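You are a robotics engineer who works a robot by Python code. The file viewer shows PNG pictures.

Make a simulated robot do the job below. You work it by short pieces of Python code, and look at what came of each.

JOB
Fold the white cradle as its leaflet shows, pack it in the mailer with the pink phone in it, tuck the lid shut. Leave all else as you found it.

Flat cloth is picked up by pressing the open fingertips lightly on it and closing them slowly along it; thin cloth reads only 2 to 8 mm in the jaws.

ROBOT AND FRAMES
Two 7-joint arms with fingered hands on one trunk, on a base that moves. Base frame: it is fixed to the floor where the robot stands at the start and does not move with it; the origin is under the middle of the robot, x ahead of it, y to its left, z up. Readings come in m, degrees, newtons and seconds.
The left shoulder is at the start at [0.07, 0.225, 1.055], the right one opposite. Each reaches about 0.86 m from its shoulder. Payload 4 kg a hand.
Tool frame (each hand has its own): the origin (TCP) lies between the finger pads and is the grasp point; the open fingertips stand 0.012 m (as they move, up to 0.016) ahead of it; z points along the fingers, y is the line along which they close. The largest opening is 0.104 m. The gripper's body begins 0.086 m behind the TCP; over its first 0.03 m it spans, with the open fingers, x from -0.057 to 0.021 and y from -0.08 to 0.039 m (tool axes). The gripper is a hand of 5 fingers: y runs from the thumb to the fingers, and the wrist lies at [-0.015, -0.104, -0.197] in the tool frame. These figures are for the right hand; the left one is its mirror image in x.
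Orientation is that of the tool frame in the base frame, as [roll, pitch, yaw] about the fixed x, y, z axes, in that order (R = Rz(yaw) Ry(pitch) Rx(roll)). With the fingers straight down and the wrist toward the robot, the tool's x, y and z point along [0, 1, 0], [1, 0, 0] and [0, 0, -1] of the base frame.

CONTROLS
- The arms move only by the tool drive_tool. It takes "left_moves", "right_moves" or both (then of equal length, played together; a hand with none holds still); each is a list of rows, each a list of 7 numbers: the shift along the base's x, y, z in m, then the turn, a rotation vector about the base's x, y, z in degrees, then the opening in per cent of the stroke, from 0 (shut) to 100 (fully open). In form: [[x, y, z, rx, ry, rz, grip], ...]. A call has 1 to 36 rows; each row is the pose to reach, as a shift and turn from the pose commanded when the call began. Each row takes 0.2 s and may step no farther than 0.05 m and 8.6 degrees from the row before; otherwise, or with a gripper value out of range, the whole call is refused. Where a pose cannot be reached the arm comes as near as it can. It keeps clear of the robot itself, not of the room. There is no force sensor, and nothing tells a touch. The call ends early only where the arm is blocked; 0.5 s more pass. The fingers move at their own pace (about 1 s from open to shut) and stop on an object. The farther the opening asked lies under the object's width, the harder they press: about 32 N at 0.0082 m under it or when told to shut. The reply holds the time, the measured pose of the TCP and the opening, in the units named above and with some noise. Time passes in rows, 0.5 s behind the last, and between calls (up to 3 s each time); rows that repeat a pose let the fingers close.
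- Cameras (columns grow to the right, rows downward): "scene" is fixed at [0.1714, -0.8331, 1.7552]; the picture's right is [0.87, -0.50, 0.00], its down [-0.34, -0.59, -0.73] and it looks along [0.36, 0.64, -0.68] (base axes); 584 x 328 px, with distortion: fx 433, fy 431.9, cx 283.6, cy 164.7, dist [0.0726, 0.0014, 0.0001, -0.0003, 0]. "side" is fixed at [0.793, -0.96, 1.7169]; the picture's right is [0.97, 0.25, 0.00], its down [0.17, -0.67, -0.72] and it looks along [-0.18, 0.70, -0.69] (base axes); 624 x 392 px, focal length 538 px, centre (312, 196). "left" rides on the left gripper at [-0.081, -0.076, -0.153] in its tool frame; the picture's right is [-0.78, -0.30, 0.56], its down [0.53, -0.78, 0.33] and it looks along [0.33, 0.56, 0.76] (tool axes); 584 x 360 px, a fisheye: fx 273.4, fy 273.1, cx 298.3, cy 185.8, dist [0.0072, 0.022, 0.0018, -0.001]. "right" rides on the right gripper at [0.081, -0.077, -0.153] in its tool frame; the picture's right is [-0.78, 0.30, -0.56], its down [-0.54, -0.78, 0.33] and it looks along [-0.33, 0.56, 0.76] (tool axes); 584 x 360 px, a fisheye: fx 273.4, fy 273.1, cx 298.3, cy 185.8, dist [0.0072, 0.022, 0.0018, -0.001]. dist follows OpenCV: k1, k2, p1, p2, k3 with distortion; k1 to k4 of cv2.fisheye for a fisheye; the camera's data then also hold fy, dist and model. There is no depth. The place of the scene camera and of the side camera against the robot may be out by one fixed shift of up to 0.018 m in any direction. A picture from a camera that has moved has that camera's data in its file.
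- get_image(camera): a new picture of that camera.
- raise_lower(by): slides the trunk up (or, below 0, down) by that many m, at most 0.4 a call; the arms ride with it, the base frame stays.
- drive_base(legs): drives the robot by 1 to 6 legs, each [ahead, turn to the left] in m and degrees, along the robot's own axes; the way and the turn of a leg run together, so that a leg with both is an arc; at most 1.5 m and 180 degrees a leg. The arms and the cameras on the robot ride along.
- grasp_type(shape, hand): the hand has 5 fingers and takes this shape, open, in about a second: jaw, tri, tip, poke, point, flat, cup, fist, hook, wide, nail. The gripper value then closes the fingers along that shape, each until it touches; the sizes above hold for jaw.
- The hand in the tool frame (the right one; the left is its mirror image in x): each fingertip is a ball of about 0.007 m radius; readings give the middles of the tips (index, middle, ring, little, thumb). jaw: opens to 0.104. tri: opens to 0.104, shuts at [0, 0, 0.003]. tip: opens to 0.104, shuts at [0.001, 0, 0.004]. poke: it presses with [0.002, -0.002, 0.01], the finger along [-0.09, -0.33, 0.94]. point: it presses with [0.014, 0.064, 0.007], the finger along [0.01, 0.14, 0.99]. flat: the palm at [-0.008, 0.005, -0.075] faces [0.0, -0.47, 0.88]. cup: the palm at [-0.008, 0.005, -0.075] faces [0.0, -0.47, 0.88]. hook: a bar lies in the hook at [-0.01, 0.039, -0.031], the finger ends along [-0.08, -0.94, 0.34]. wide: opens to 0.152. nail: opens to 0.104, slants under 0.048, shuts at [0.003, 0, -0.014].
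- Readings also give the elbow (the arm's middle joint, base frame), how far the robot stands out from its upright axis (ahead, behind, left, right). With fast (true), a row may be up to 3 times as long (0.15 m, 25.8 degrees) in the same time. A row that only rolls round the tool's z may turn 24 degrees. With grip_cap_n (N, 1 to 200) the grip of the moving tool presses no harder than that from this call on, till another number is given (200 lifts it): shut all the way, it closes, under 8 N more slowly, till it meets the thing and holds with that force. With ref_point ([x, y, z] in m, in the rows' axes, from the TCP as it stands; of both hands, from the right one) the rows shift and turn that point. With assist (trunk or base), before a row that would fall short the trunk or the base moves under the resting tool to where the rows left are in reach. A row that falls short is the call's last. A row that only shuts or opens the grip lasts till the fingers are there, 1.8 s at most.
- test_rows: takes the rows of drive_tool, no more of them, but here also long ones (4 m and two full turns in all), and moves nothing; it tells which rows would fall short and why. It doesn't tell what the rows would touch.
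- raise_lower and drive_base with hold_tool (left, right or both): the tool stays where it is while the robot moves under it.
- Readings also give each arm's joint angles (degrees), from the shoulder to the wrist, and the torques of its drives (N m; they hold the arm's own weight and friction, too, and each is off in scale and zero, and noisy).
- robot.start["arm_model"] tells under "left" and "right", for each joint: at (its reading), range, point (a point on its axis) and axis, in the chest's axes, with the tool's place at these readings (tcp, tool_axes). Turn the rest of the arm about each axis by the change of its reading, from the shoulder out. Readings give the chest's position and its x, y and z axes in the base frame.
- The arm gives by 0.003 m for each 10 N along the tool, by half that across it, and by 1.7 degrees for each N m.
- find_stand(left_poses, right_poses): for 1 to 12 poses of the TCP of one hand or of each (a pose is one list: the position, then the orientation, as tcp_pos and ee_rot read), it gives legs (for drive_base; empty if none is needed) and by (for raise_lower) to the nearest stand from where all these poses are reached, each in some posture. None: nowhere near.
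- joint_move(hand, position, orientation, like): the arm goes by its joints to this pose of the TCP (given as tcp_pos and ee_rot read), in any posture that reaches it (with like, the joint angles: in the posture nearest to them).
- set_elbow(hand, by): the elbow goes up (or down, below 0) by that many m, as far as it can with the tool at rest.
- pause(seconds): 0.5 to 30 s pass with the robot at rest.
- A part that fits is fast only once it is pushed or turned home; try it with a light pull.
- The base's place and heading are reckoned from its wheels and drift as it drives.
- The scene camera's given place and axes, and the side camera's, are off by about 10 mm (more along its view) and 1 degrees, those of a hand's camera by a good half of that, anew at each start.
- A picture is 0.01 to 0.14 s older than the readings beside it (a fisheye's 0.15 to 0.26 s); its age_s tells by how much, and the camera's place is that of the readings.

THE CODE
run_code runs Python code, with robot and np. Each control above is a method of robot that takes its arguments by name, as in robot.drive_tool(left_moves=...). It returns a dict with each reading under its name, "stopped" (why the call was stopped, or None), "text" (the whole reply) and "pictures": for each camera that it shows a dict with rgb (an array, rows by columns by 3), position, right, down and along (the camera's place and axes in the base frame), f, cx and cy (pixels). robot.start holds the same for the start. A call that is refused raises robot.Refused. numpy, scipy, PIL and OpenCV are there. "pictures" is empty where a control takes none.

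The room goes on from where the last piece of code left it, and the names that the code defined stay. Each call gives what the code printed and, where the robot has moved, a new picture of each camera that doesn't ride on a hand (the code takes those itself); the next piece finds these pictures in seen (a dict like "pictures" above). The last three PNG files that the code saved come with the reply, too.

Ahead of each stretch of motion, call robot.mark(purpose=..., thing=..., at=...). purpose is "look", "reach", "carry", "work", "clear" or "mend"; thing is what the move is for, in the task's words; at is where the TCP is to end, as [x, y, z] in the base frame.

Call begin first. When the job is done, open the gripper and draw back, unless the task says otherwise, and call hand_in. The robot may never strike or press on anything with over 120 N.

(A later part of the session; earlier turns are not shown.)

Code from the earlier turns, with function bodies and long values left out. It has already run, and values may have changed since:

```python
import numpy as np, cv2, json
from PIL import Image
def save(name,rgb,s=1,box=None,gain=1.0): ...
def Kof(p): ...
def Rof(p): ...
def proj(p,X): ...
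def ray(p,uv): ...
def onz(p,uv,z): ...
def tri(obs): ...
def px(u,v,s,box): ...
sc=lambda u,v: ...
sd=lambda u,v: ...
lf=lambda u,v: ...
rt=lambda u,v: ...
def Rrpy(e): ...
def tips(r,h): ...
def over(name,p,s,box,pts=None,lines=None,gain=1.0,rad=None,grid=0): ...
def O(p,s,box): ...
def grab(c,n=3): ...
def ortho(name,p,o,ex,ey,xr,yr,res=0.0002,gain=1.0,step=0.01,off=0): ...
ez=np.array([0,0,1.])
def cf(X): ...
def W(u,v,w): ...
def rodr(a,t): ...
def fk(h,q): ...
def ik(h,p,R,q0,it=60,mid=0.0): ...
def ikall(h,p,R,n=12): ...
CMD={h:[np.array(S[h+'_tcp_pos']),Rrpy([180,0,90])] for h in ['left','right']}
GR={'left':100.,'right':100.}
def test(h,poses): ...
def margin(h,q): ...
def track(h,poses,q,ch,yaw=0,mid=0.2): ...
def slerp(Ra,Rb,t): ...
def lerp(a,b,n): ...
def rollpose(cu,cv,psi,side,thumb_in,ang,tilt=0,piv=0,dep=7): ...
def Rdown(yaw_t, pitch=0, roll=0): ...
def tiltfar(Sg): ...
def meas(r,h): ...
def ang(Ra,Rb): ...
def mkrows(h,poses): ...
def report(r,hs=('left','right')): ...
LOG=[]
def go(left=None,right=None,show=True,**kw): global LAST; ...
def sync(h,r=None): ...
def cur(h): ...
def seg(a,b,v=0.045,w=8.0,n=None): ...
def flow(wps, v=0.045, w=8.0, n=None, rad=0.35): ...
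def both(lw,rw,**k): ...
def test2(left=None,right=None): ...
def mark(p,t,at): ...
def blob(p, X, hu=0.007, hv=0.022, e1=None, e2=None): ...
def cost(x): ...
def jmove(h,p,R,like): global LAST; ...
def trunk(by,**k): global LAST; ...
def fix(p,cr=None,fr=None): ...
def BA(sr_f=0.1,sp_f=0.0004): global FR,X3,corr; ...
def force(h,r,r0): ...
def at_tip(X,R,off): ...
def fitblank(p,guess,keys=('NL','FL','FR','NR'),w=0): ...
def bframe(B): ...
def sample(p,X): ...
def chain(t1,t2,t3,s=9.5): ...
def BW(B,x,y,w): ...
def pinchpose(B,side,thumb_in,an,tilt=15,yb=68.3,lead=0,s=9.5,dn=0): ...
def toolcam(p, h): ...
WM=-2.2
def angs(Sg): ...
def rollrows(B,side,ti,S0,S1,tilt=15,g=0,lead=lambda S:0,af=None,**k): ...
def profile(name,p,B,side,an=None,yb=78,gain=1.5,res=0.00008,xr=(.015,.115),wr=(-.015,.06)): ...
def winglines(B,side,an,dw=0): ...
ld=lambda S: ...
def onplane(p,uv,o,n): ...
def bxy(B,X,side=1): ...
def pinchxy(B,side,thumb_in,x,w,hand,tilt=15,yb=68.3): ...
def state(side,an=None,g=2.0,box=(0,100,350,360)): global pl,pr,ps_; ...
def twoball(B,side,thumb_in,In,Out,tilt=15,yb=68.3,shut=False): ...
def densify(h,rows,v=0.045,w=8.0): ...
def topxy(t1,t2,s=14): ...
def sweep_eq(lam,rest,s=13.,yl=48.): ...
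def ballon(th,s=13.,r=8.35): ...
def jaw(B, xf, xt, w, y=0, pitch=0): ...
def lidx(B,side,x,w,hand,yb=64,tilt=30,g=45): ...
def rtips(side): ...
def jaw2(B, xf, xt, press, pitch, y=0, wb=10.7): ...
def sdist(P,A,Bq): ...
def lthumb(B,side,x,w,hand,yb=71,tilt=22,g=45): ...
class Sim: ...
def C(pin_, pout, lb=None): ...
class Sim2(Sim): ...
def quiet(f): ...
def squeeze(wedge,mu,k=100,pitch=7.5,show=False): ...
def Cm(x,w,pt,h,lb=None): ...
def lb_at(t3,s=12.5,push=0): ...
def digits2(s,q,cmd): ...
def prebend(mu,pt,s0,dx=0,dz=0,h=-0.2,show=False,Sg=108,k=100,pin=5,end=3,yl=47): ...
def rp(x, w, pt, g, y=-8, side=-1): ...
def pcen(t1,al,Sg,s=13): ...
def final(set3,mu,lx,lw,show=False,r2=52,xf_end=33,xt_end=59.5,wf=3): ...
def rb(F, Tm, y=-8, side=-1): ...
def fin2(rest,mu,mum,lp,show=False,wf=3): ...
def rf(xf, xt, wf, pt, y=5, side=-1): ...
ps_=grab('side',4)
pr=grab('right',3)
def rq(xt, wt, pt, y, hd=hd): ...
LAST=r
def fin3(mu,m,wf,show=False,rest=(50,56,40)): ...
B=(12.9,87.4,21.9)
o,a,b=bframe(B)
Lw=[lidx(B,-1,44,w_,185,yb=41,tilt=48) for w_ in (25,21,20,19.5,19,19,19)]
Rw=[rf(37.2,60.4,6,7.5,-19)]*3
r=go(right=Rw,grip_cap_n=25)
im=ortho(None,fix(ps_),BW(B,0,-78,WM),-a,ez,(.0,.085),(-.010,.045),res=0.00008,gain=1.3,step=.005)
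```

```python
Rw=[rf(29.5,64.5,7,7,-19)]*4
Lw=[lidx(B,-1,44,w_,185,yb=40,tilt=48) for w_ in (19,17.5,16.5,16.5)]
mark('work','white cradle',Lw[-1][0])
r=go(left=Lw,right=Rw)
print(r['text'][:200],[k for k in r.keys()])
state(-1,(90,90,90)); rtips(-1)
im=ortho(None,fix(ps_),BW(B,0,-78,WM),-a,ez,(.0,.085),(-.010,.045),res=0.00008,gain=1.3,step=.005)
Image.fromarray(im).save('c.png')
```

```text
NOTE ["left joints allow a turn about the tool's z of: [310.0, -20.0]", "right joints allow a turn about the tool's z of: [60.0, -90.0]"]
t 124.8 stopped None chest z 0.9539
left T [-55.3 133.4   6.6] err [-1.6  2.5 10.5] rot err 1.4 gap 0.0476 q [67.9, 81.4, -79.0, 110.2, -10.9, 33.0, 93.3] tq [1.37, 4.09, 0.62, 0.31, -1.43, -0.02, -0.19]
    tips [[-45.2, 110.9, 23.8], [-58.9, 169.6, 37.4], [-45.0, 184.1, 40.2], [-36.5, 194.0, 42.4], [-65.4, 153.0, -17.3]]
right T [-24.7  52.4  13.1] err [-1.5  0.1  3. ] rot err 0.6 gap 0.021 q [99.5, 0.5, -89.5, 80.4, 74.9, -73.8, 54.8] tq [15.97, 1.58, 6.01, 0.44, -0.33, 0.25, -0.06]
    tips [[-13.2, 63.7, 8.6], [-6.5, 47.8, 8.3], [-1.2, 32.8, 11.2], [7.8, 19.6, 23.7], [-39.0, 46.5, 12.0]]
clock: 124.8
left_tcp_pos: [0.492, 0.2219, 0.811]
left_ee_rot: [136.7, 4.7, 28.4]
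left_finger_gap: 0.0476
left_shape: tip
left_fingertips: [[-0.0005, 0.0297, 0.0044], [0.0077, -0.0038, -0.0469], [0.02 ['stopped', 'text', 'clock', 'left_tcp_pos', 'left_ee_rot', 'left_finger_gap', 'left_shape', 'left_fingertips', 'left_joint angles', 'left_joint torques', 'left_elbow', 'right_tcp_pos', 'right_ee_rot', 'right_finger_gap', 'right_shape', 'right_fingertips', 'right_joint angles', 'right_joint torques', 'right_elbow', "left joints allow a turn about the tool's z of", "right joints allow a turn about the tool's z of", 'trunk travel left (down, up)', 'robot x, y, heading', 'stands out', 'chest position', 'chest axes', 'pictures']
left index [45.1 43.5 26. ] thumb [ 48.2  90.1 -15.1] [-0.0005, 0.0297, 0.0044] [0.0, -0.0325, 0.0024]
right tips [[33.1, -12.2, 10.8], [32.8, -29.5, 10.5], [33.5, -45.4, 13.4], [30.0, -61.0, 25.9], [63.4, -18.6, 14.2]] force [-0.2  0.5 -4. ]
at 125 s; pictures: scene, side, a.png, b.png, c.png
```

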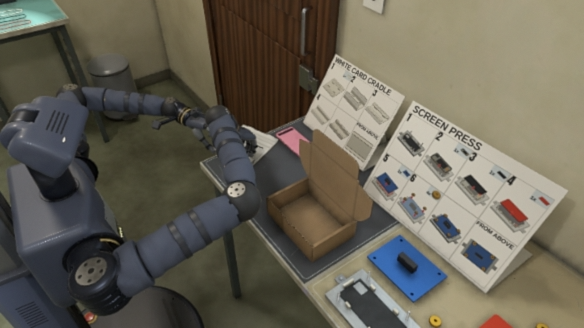

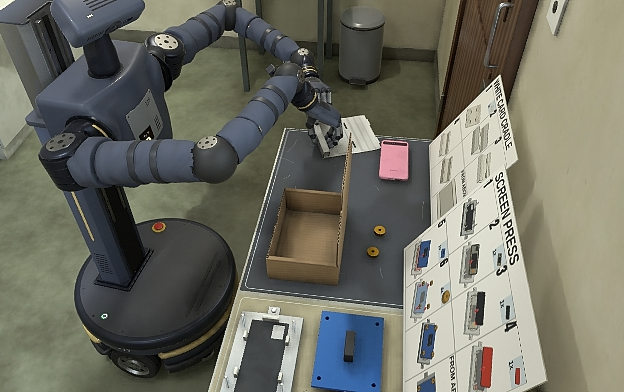

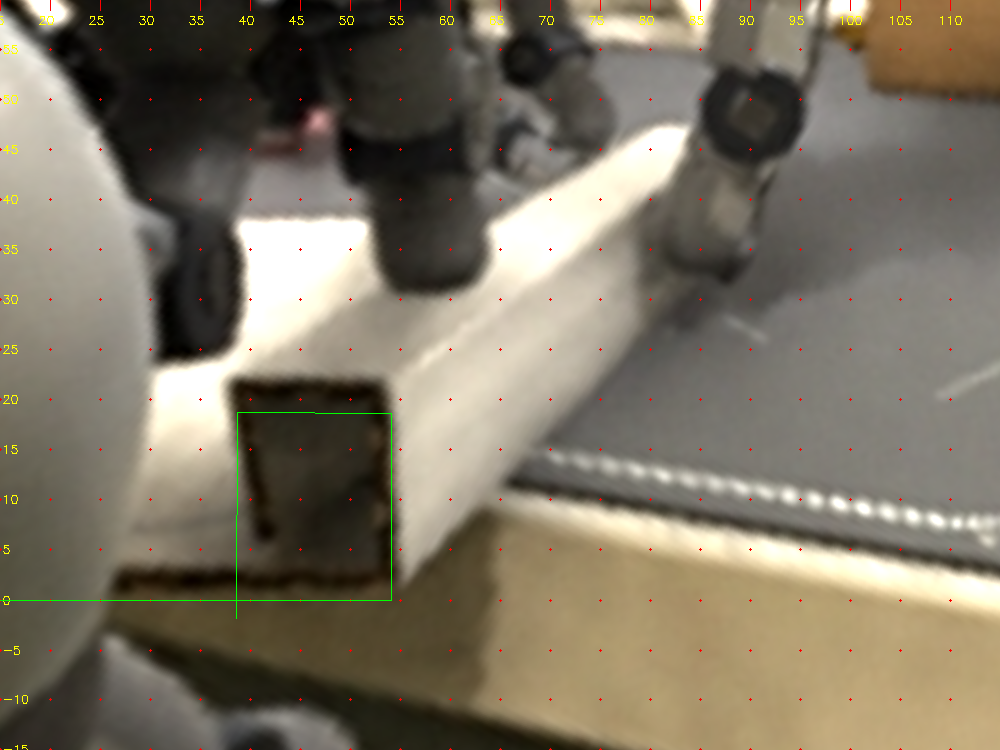

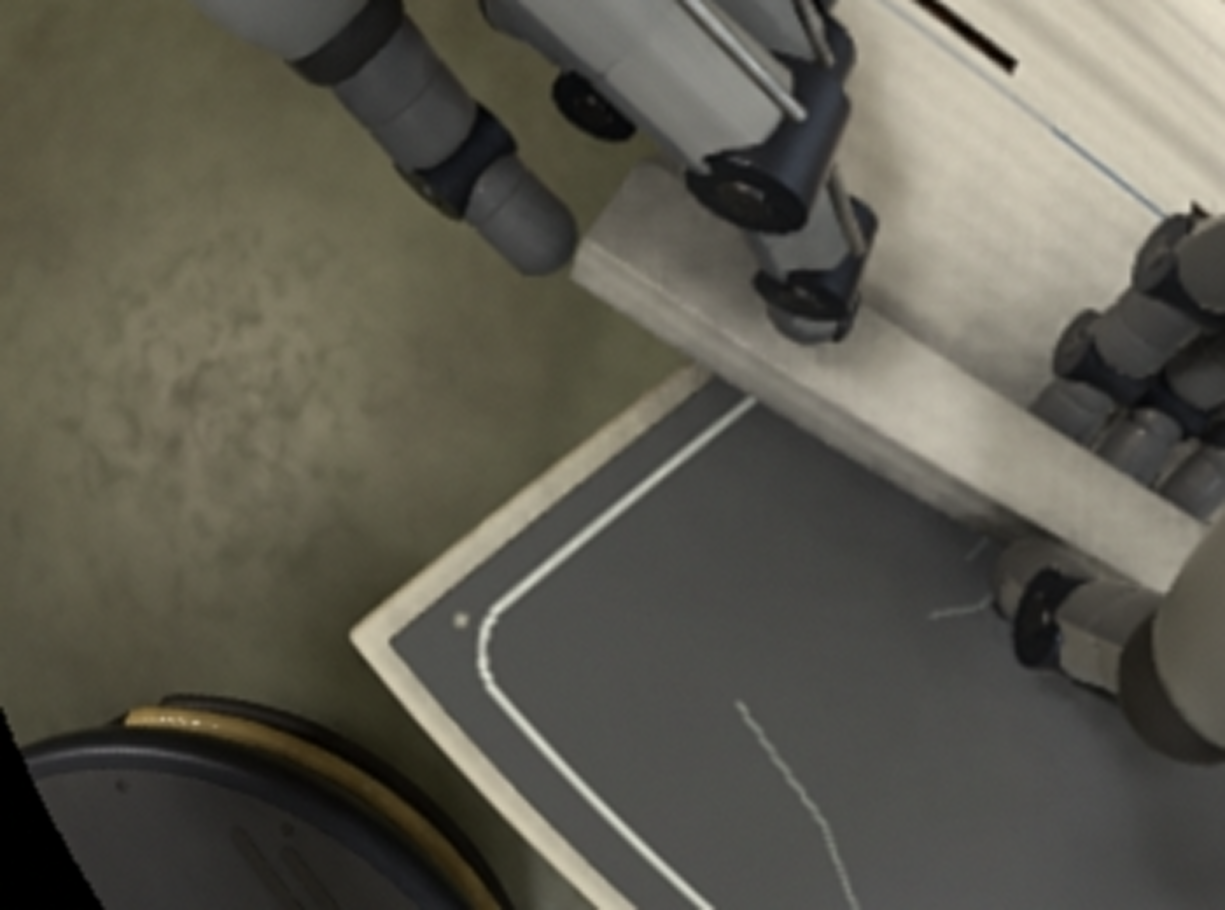

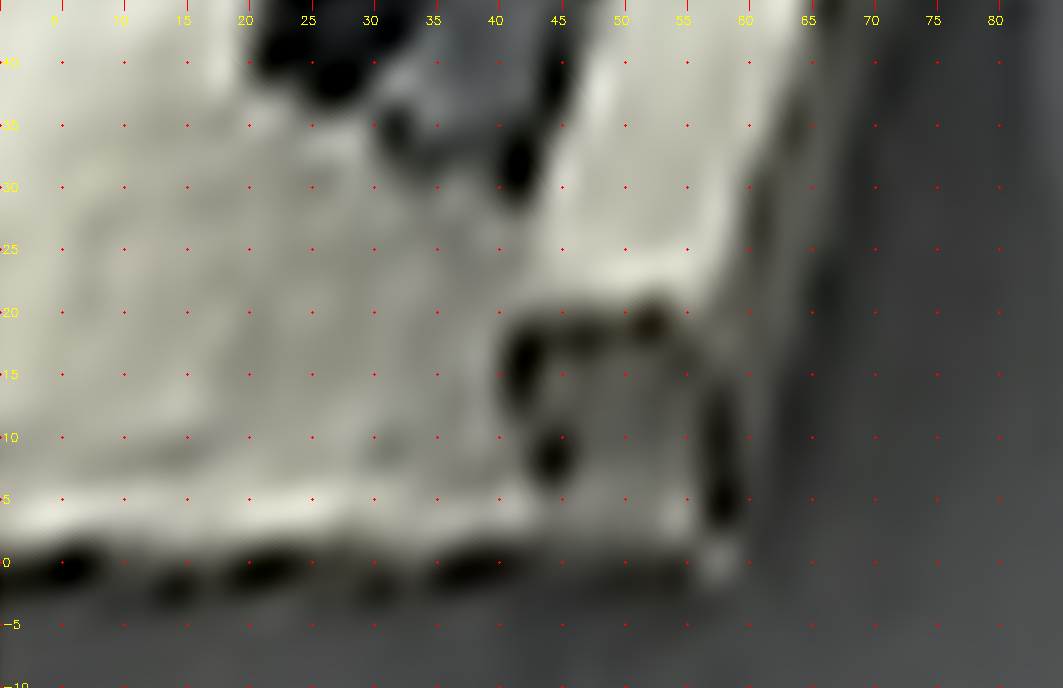

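```python
print([i for i,r_ in enumerate(LOG) if 'click' in r_['text'].lower()])
Lw=flow([cur('left'),lidx(B,-1,44,29,185,yb=42,tilt=48),lidx(B,-1,42,38,185,yb=55,tilt=46),lidx(B,-1,36,40,185,yb=85,tilt=42)],v=0.02)
mark('clear','white cradle',Lw[-1][0])
r=go(left=Lw)
state(-1,(90,90,90)); rtips(-1)
im=ortho(None,fix(ps_),BW(B,0,-78,WM),-a,ez,(.0,.085),(-.010,.045),res=0.00008,gain=1.3,step=.005)
Image.fromarray(im).save('c.png')
```

```text
[]
NOTE ["left joints allow a turn about the tool's z of: [300.0, -40.0]"]
t 126.7 stopped None chest z 0.9542
left T [-62.8 171.4  16.7] err [-0.3 -2.2 -0.4] rot err 0.1 gap 0.0472 q [63.9, 86.7, -77.3, 107.9, 1.2, 40.8, 81.8] tq [6.77, 6.47, 7.15, 0.53, 1.02, 0.3, -0.06]
    tips [[-53.1, 150.4, 35.8], [-67.4, 209.9, 44.4], [-53.5, 224.6, 46.5], [-45.2, 234.7, 48.1], [-72.2, 189.1, -9.0]]
left index [37.7 83.1 38. ] thumb [ 41.1 126.1  -6.8] [-0.0005, 0.0297, 0.0044] [0.0, -0.0325, 0.0024]
right tips [[31.7, -11.8, 10.8], [33.4, -28.5, 10.5], [32.3, -46.0, 13.8], [30.8, -60.4, 26.4], [63.2, -17.6, 15.1]] force [ 0.3  0.5 -5.9]
at 127 s; pictures: scene, side, a.png, b.png, c.png
```

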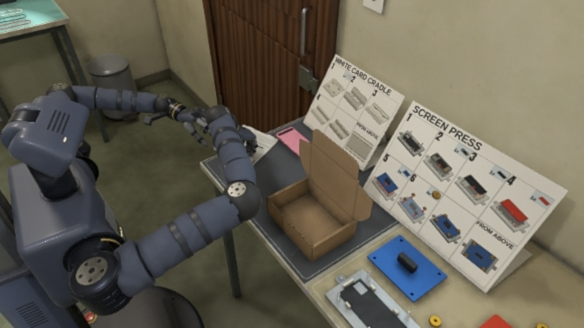

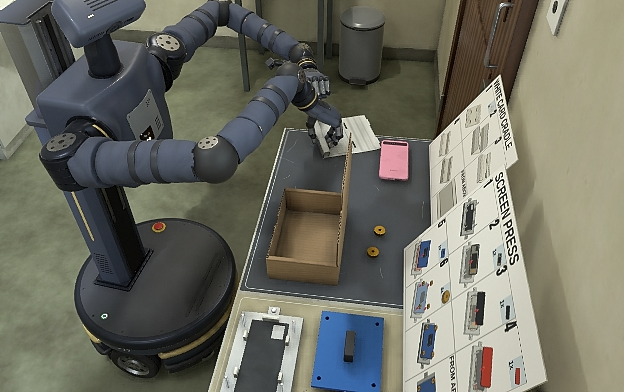

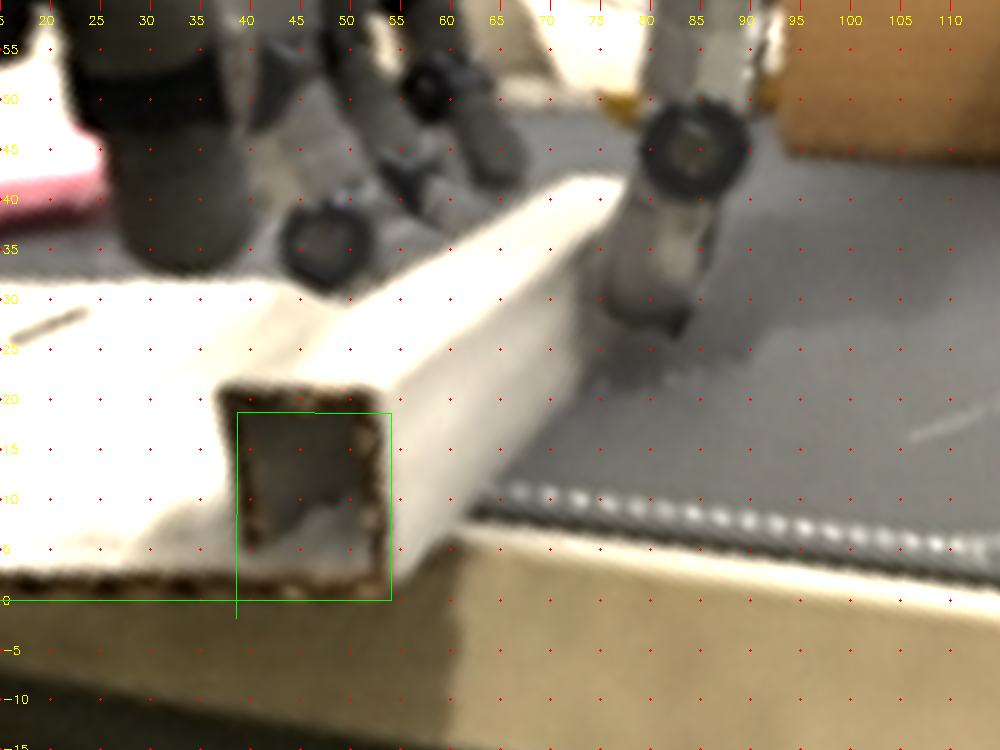

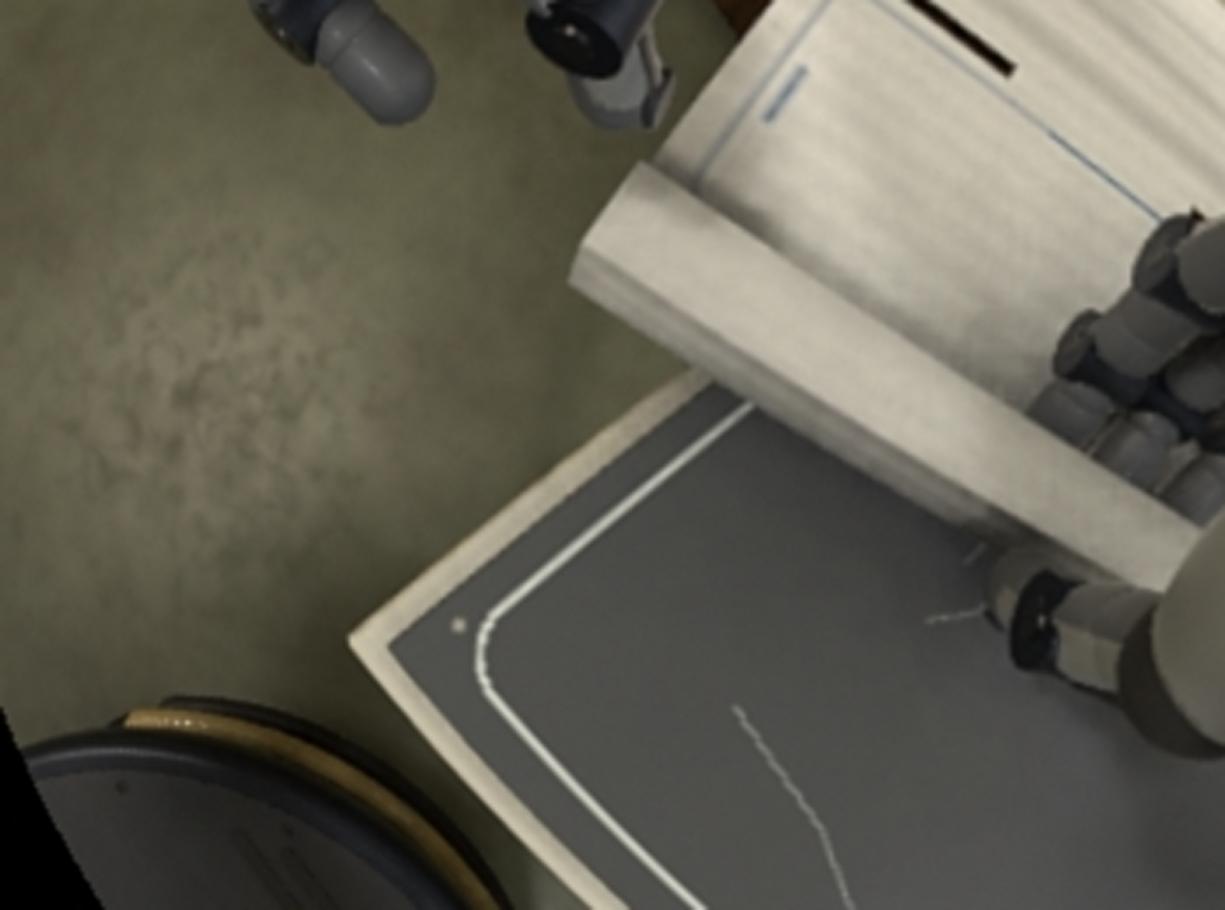

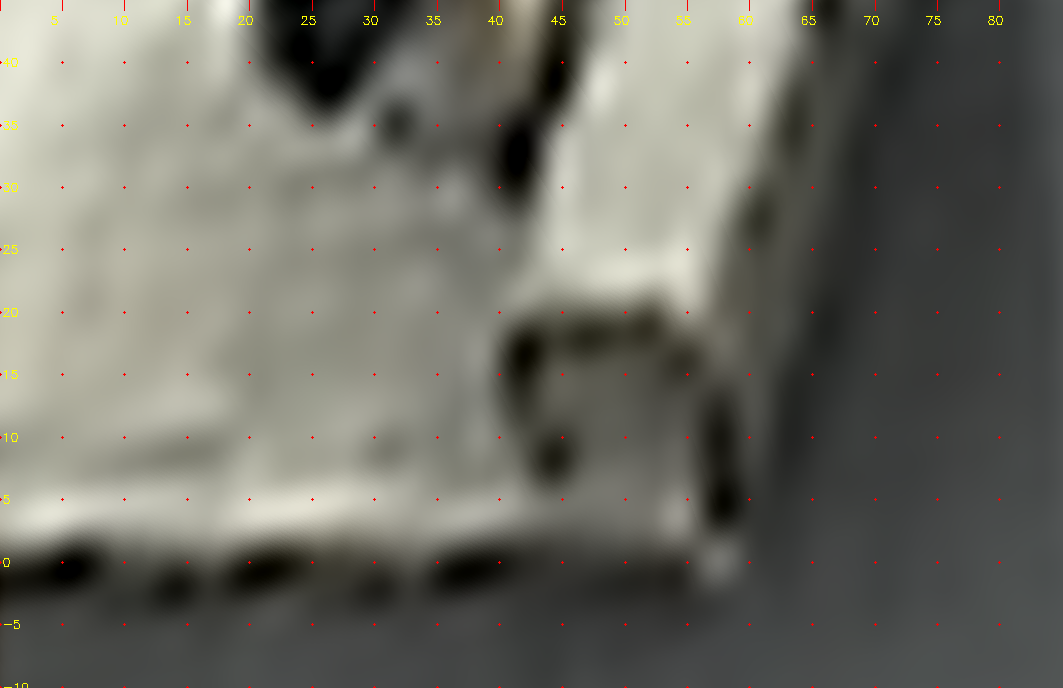

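```python
Bn=(-52,72,3)
def lb3(t3,s=12.5,push=0,t2=0):
    c=chain(0,t2,t3-t2,s=s)[3]; return c+(8.35-push)*np.array([np.sin(np.radians(t3)),-np.cos(np.radians(t3))])
Lt=[lthumb(Bn,1,101,-14,185,95,25),lthumb(Bn,1,101,-12,190,64,25),lthumb(Bn,1,*lb3(30,push=3),210,64,25),lthumb(Bn,1,*lb3(60,push=5),235,64,25),
    lthumb(Bn,1,102,8,225,95,30),lidx(Bn,1,-20,35,190,45,52),lidx(Bn,1,-20,2,190,24,52),lidx(Bn,1,55,48,165,48,48),lidx(Bn,1,33,19,200,42,52)]
q=np.array(LAST['left_joint angles']); chp=np.array(LAST['chest position'])
rows=flow([cur('left')]+Lt)
tr=track('left',[(x[0],x[1]) for x in rows],q,chp)
for (q_,e) in tr[::3]: print(q_.round(0),round(e*1000,1),round(margin('left',q_)))
for P in Lt: test2([P])
Bs=B; B=Bn
Rt=[rb((77.5,9),(117,12.5),5,1),rp(85,12,30,0,5,1),rb((53,11.5),(105,11.5),-5,1),rb((10,11.5),(62,16),-10,1),rb((30,8),(62,12),-10,1)]
B=Bs
for P in Rt: test2(None,[P])
```

```text
[ 63.  82. -77. 102.   2.  46.  80.] 0.0 42
[ 65.  54. -73.  59.   3.  80.  71.] 0.0 35
[ 63.  54. -68.  66.  -2.  79.  52.] 0.0 36
[ 60.  57. -64.  71.  -7.  80.  31.] 0.0 35
[ 62.  66. -67.  81.  -8.  70.  48.] 0.0 45
[ 68.  76. -73.  99. -17.  56.  76.] 0.0 45
[ 70.  71. -75.  95. -20.  57.  93.] 0.0 49
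[ 74.  64. -76.  81. -19.  67. 101.] 0.0 48
[ 68.  70. -72.  92. -23.  56.  81.] 0.0 52
1 rows: every row is in reach
1 rows: every row is in reach
1 rows: every row is in reach
1 rows: every row is in reach
1 rows: every row is in reach
1 rows: every row is in reach
1 rows: every row is in reach
1 rows: every row is in reach
1 rows: every row is in reach
1 rows: every row is in reach
1 rows: every row is in reach
1 rows: every row is in reach
1 rows: every row is in reach
1 rows: every row is in reach
at 127 s; pictures: scene, side
```

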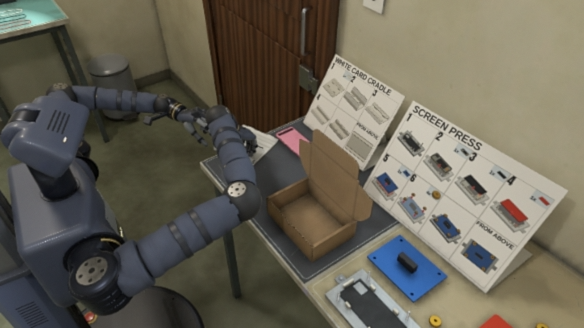

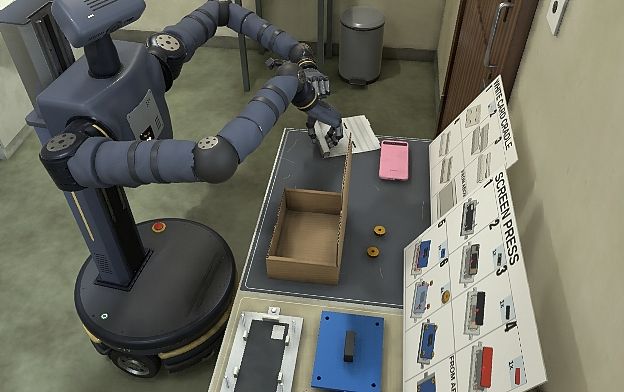

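```python
Be=(12.0,87.1,20.9)
def moveB(P,B0,B1,dz=0):
    Rz=rodr(ez,np.radians(B1[2]-B0[2])); o0=bframe(B0)[0]; o1=bframe(B1)[0]
    return (o1+Rz@(P[0]-o0)+dz/1000*ez,Rz@P[1],P[2])
G0=rf(36.5,59.5,10,7,-19); print(G0[2])
up=(G0[0]+0.009*ez,G0[1],G0[2]); G1=moveB(G0,Be,Bn,9); G2=moveB(G0,Be,Bn,0.5)
Rw=[G0,G0]+flow([G0,up,G1,G2],v=0.022,w=5)
L1_=lthumb(Bn,1,0,-14,180,132,36); L2_=lthumb(Bn,1,85,-15,183,112,28); L3_=lthumb(Bn,1,101,-15,185,95,25)
Lw=flow([cur('left'),L1_,L2_,L3_],n=len(Rw))
print(len(Rw),len(Lw))
if test2(Lw,Rw):
    mark('carry','white cradle',G2[0])
    r=go(left=Lw,right=Rw,grip_cap_n=14)
    B=Bn
    state(1,(0,0,0)); rtips(1)
    o,a,b=bframe(B)
    i1=ortho(None,fix(ps_),BW(B,0,0,-0.5),a,b,(-.07,.12),(-.09,.09),res=0.00025,gain=1.0,step=.01)
    i2=ortho(None,fix(pr),BW(B,0,0,-0.5),a,b,(-.07,.12),(-.09,.09),res=0.00025,gain=1.2,step=.01)
    Image.fromarray(np.hstack([i1,i2])).save('c.png')
```

```text
7.858390370724531
8 8
8 rows: every row is in reach
NOTE ["left joints allow a turn about the tool's z of: [50.0, -90.0]", "right joints allow a turn about the tool's z of: [60.0, -150.0]"]
t 129.4 stopped None chest z 0.9561
left T [ 41.  160.6  12.5] err [-0.9 -1.1  0.5] rot err 0.3 gap 0.0472 q [66.2, 54.5, -76.7, 58.9, 5.9, 81.2, 70.3] tq [14.06, 6.07, 6.29, 1.39, 1.33, 0.29, 0.01]
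    tips [[39.2, 144.0, 37.5], [45.1, 205.0, 29.4], [62.6, 215.0, 31.8], [73.4, 222.3, 33.5], [43.0, 172.2, -17.9]]
right T [-97.5  50.6  14.4] err [-0.3  0.9  1.5] rot err 0.2 gap 0.0144 q [103.2, -0.1, -90.4, 95.2, 73.1, -85.9, 86.2] tq [15.23, 2.26, 7.32, -0.21, -0.6, 0.07, -0.14]
    tips [[-83.1, 57.7, 9.8], [-83.3, 41.1, 8.6], [-81.7, 24.9, 13.6], [-81.3, 9.3, 26.3], [-111.1, 50.9, 13.0]]
left index [94.8 67.1 39.7] thumb [100.1  95.1 -15.7] [-0.0005, 0.0297, 0.0044] [0.0, -0.0325, 0.0024]
right tips [[-31.8, -12.6, 12.0], [-32.8, -29.2, 10.8], [-32.1, -45.5, 15.8], [-32.5, -61.0, 28.5], [-60.1, -18.0, 15.2]] force [ 0.4 -0.9 -2.2]
at 129 s; pictures: scene, side, a.png, b.png, c.png
```

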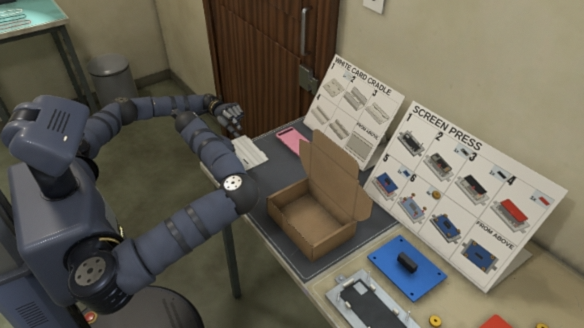

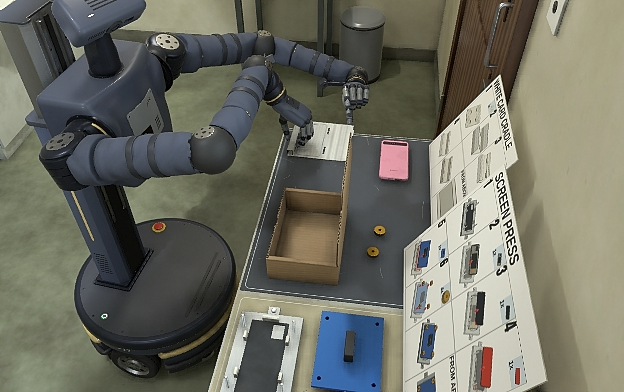

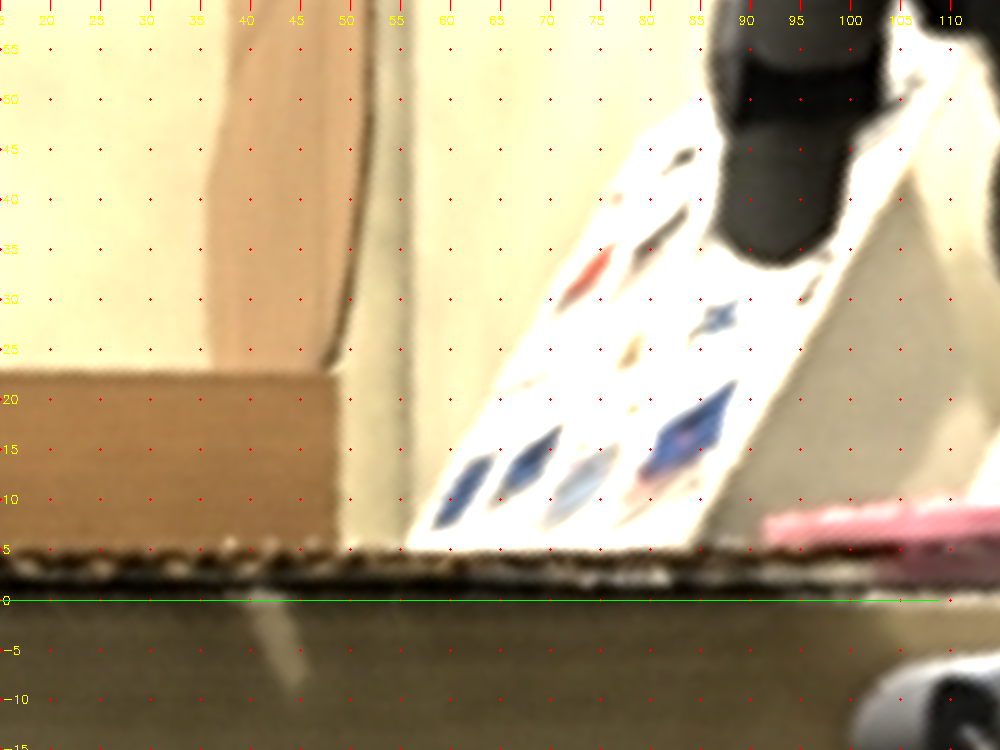

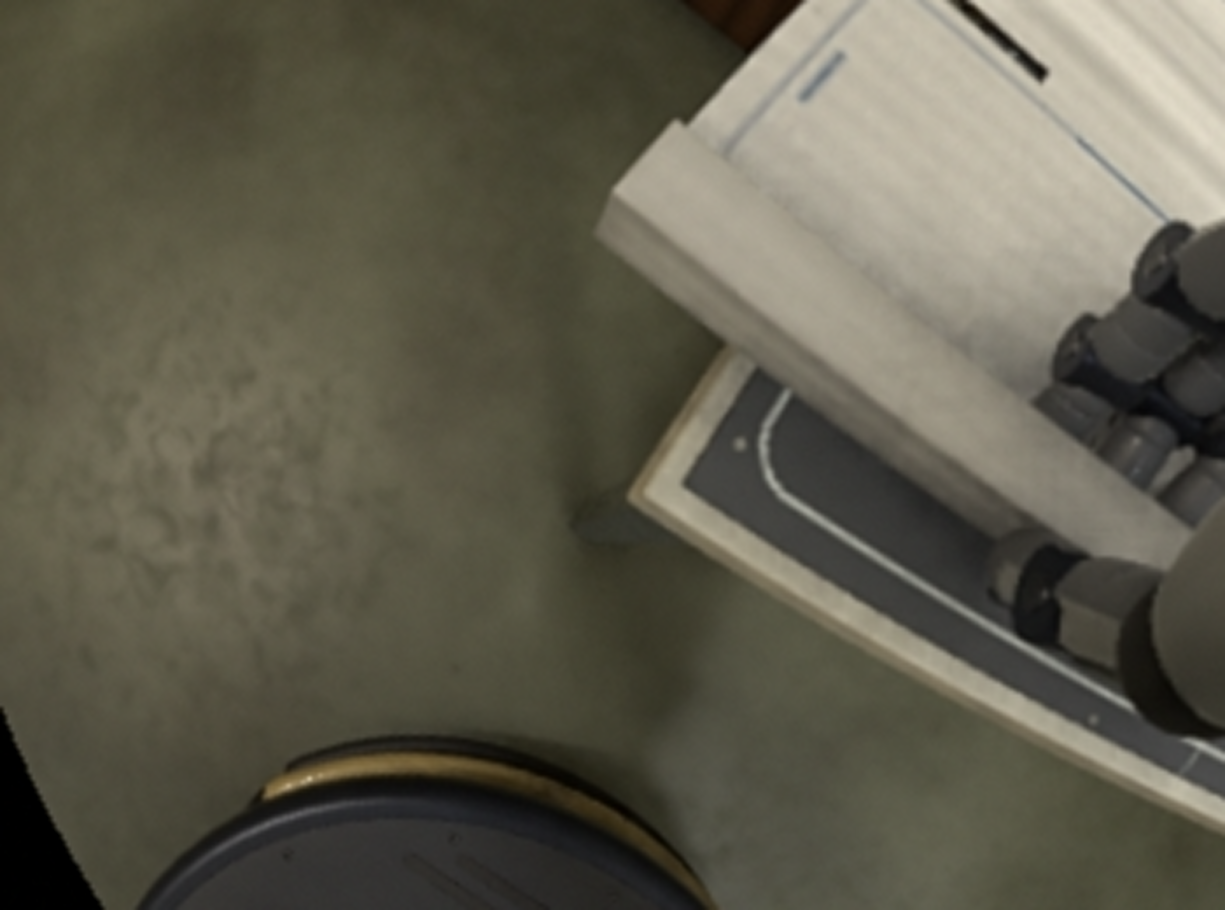

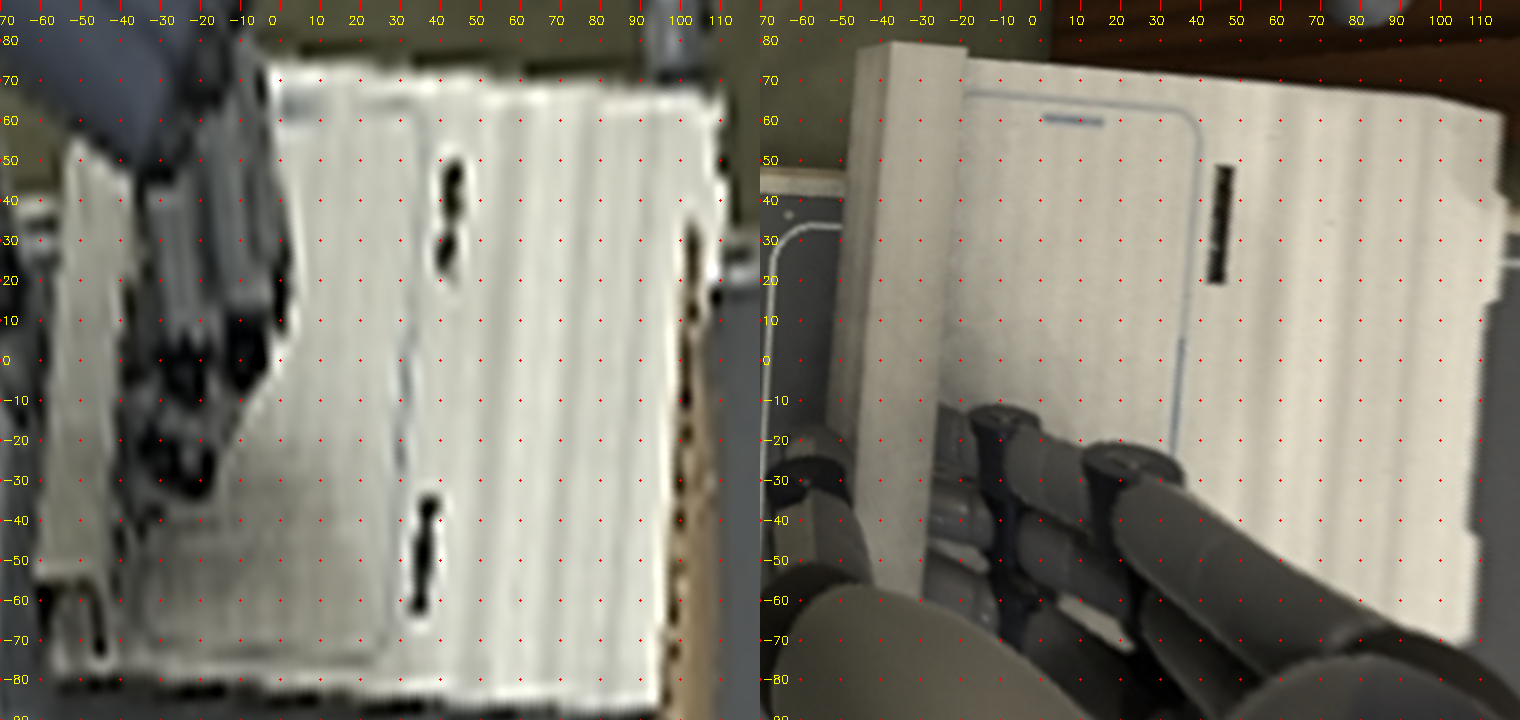

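```python
p0=cur('right'); Rz=rodr(ez,np.radians(5.2))
G3=(p0[0]-0.001*ez,Rz@p0[1],p0[2]); G4=(p0[0]-0.002*ez,Rz@p0[1],p0[2]); G5=(G4[0]+0.001*ez,G4[1],24)
Gu=(G4[0]+0.026*ez,slerp(G4[1],Rdown(3,0),0.3),24)
H0=rb((45,33),(85,35),0,1); H1=rb((78,17),(118,21),3,1)
Rw=[G3,G4,G5,G5]+flow([G5,Gu,H0,H1],v=0.03,w=6)
print(len(Rw))
if test2(None,Rw):
    mark('carry','white cradle',G4[0])
    r=go(right=Rw[:2],show=False)
    mark('reach','white cradle',H1[0])
    r=go(right=Rw[2:])
    state(1,(0,0,0)); rtips(1)
    i1=ortho(None,fix(ps_),BW(B,0,0,-0.5),a,b,(-.07,.12),(-.09,.09),res=0.00025,gain=1.0,step=.01)
    i2=ortho(None,fix(pr),BW(B,0,0,-0.5),a,b,(-.07,.12),(-.09,.09),res=0.00025,gain=1.2,step=.01)
    Image.fromarray(np.hstack([i1,i2])).save('c.png')
```

```text
11
11 rows: every row is in reach
NOTE ["right joints allow a turn about the tool's z of: [60.0, -150.0]"]
NOTE ["right joints allow a turn about the tool's z of: [30.0, -90.0]"]
t 132.5 stopped None chest z 0.9531
right T [47.1 81.6 20.7] err [1.7 1.5 0.7] rot err 0.2 gap 0.0256 q [99.6, -9.4, -92.4, 67.4, 59.7, -74.9, 72.9] tq [17.51, 3.0, 6.23, 0.12, -0.97, 0.3, -0.02]
    tips [[67.5, 88.1, 18.9], [67.2, 71.7, 18.5], [68.2, 54.8, 22.4], [70.3, 39.8, 36.2], [27.9, 80.5, 15.5]]
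left index [95.2 67.4 39.4] thumb [100.4  95.4 -16. ] [-0.0005, 0.0297, 0.0044] [0.0, -0.0325, 0.0024]
right tips [[120.1, 9.8, 21.1], [119.1, -6.6, 20.7], [119.1, -23.5, 24.6], [120.4, -38.5, 38.4], [80.3, 4.3, 17.7]] force [ 2.8 -0.2 -2. ]
at 132 s; pictures: scene, side, a.png, b.png, c.png
```

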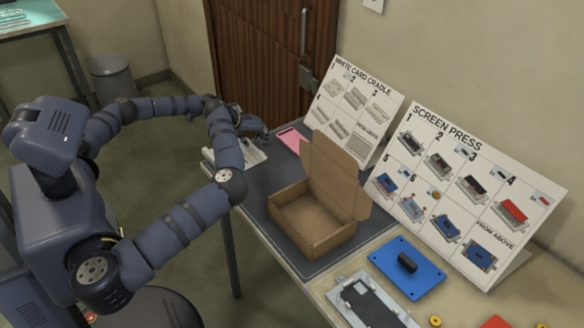

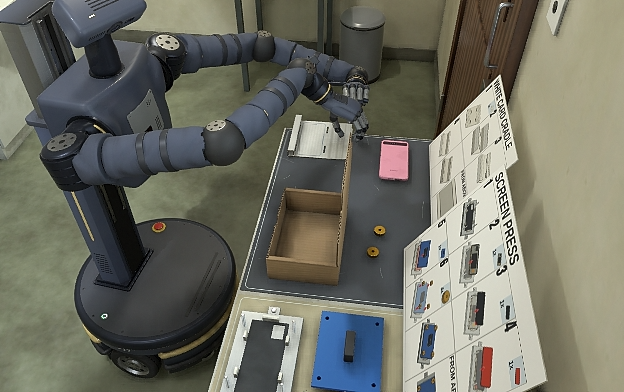

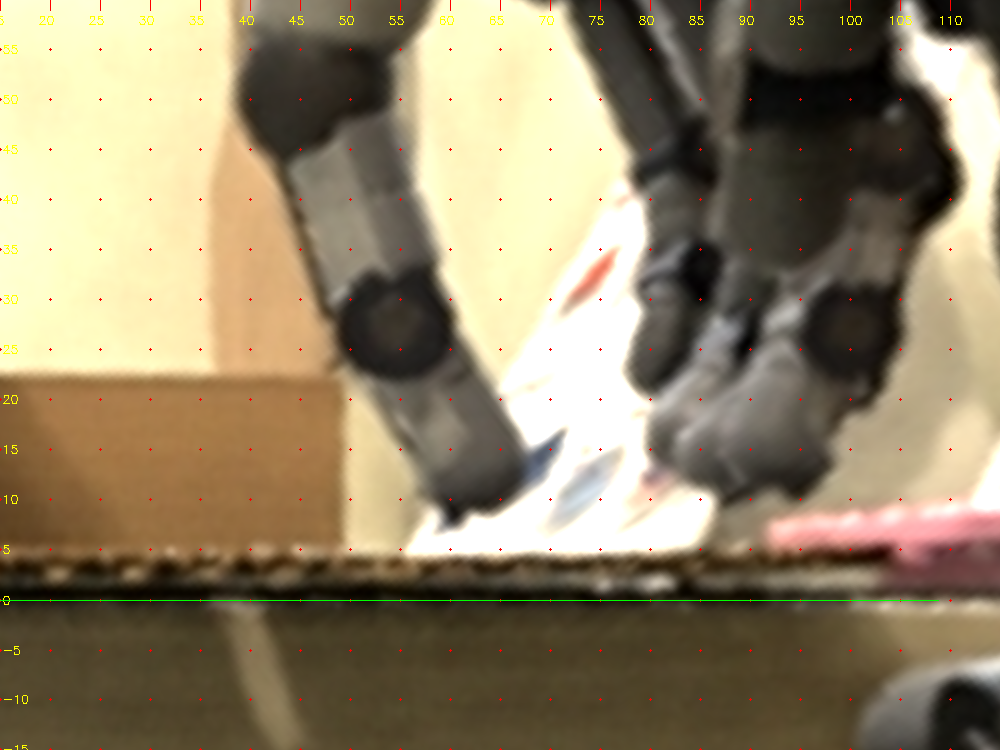

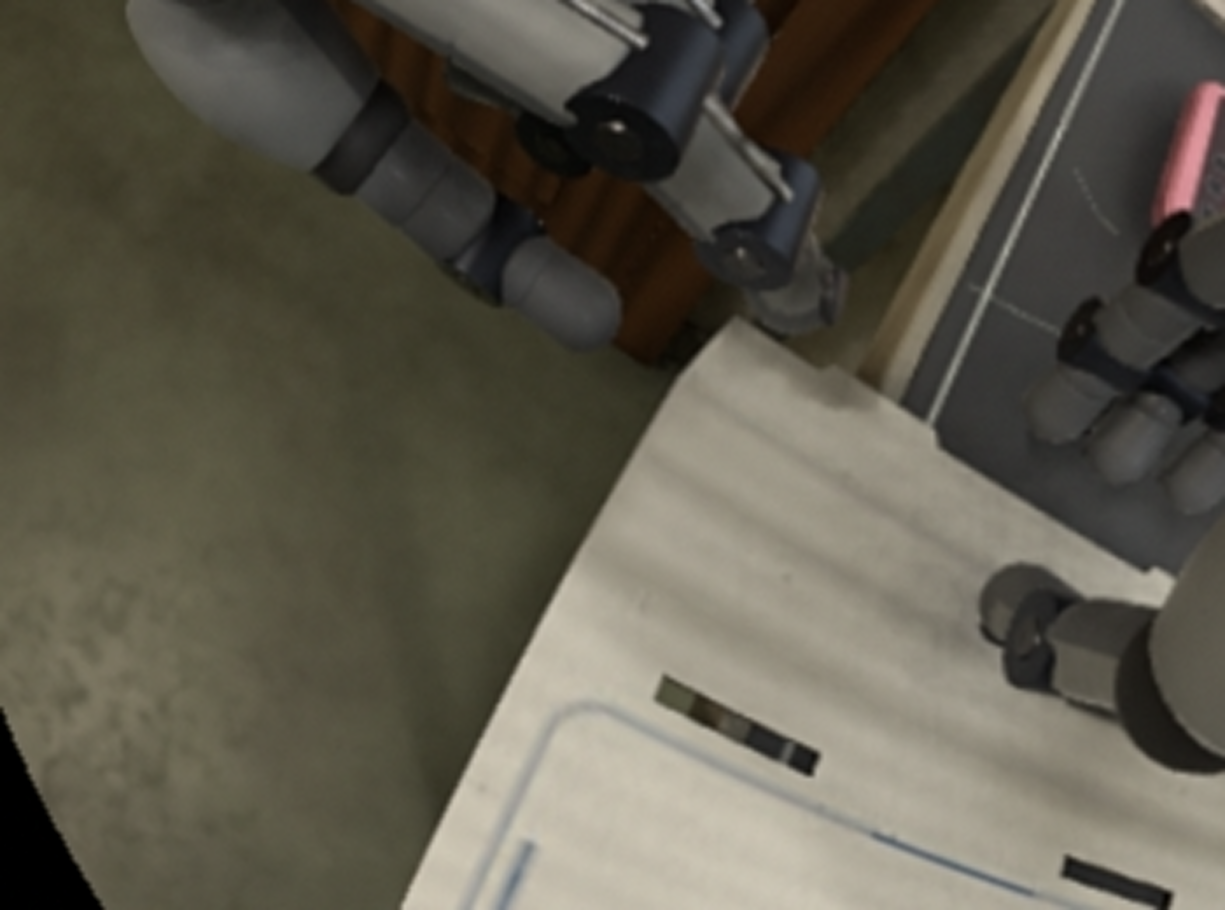

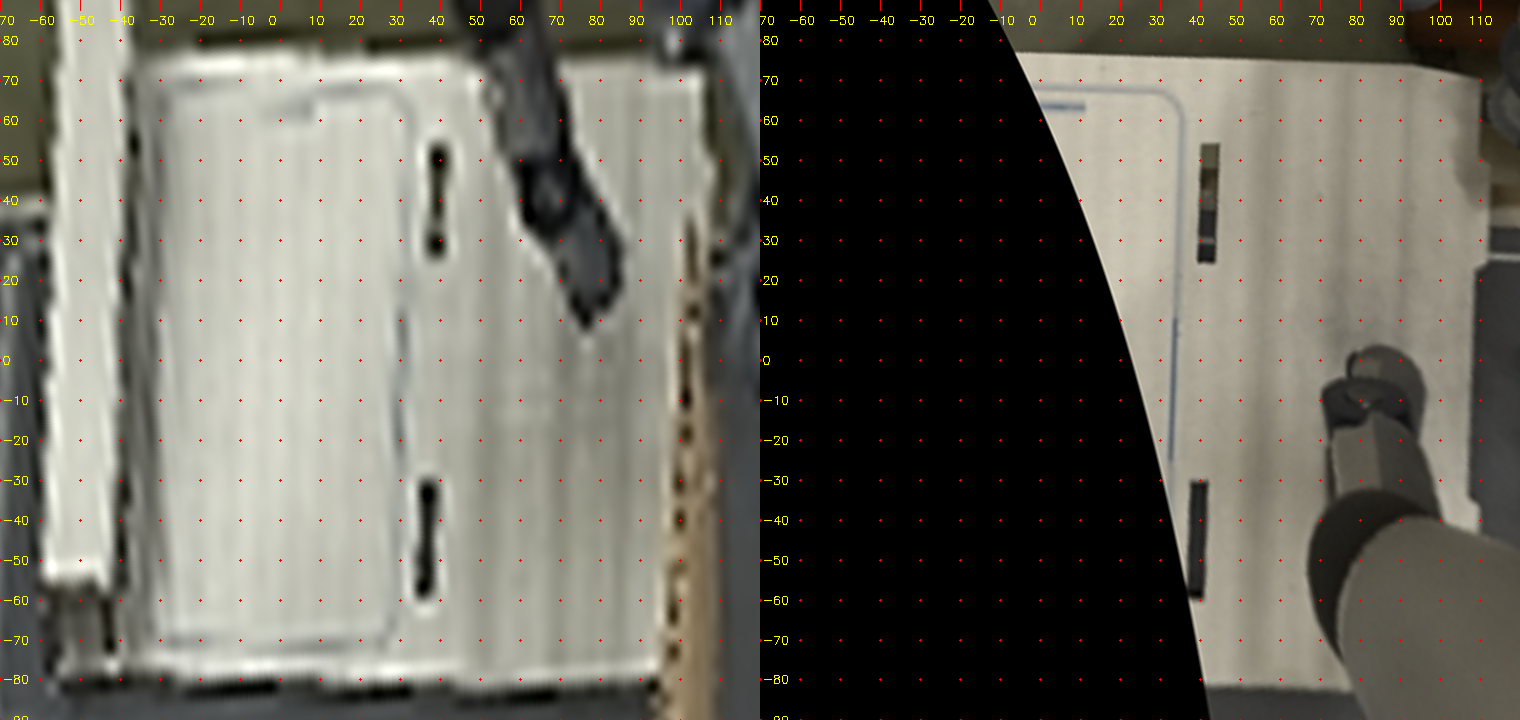

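```python
import inspect
B=(-50.0,70.5,1.2)
state(1,(0,0,0))
rtips(1)
print(bxy(B,CMD['left'][0],1), bxy(B,CMD['right'][0],1), GR)
```

```text
left index [91.1 71.9 39.4] thumb [ 95.4 100.  -16. ] [-0.0005, 0.0297, 0.0044] [0.0, -0.0325, 0.0024]
right tips [[117.8, 15.2, 21.1], [117.2, -1.3, 20.7], [117.9, -18.2, 24.6], [119.6, -33.2, 38.4], [78.1, 8.3, 17.7]] force [ 2.8 -0.2 -2. ]
[93.8 89.3 14.2] [95.6  7.6 22.2] {'left': np.float64(45.0), 'right': np.float64(24.23029085046496)}
at 132 s; pictures: a.png, b.png, c.png
```

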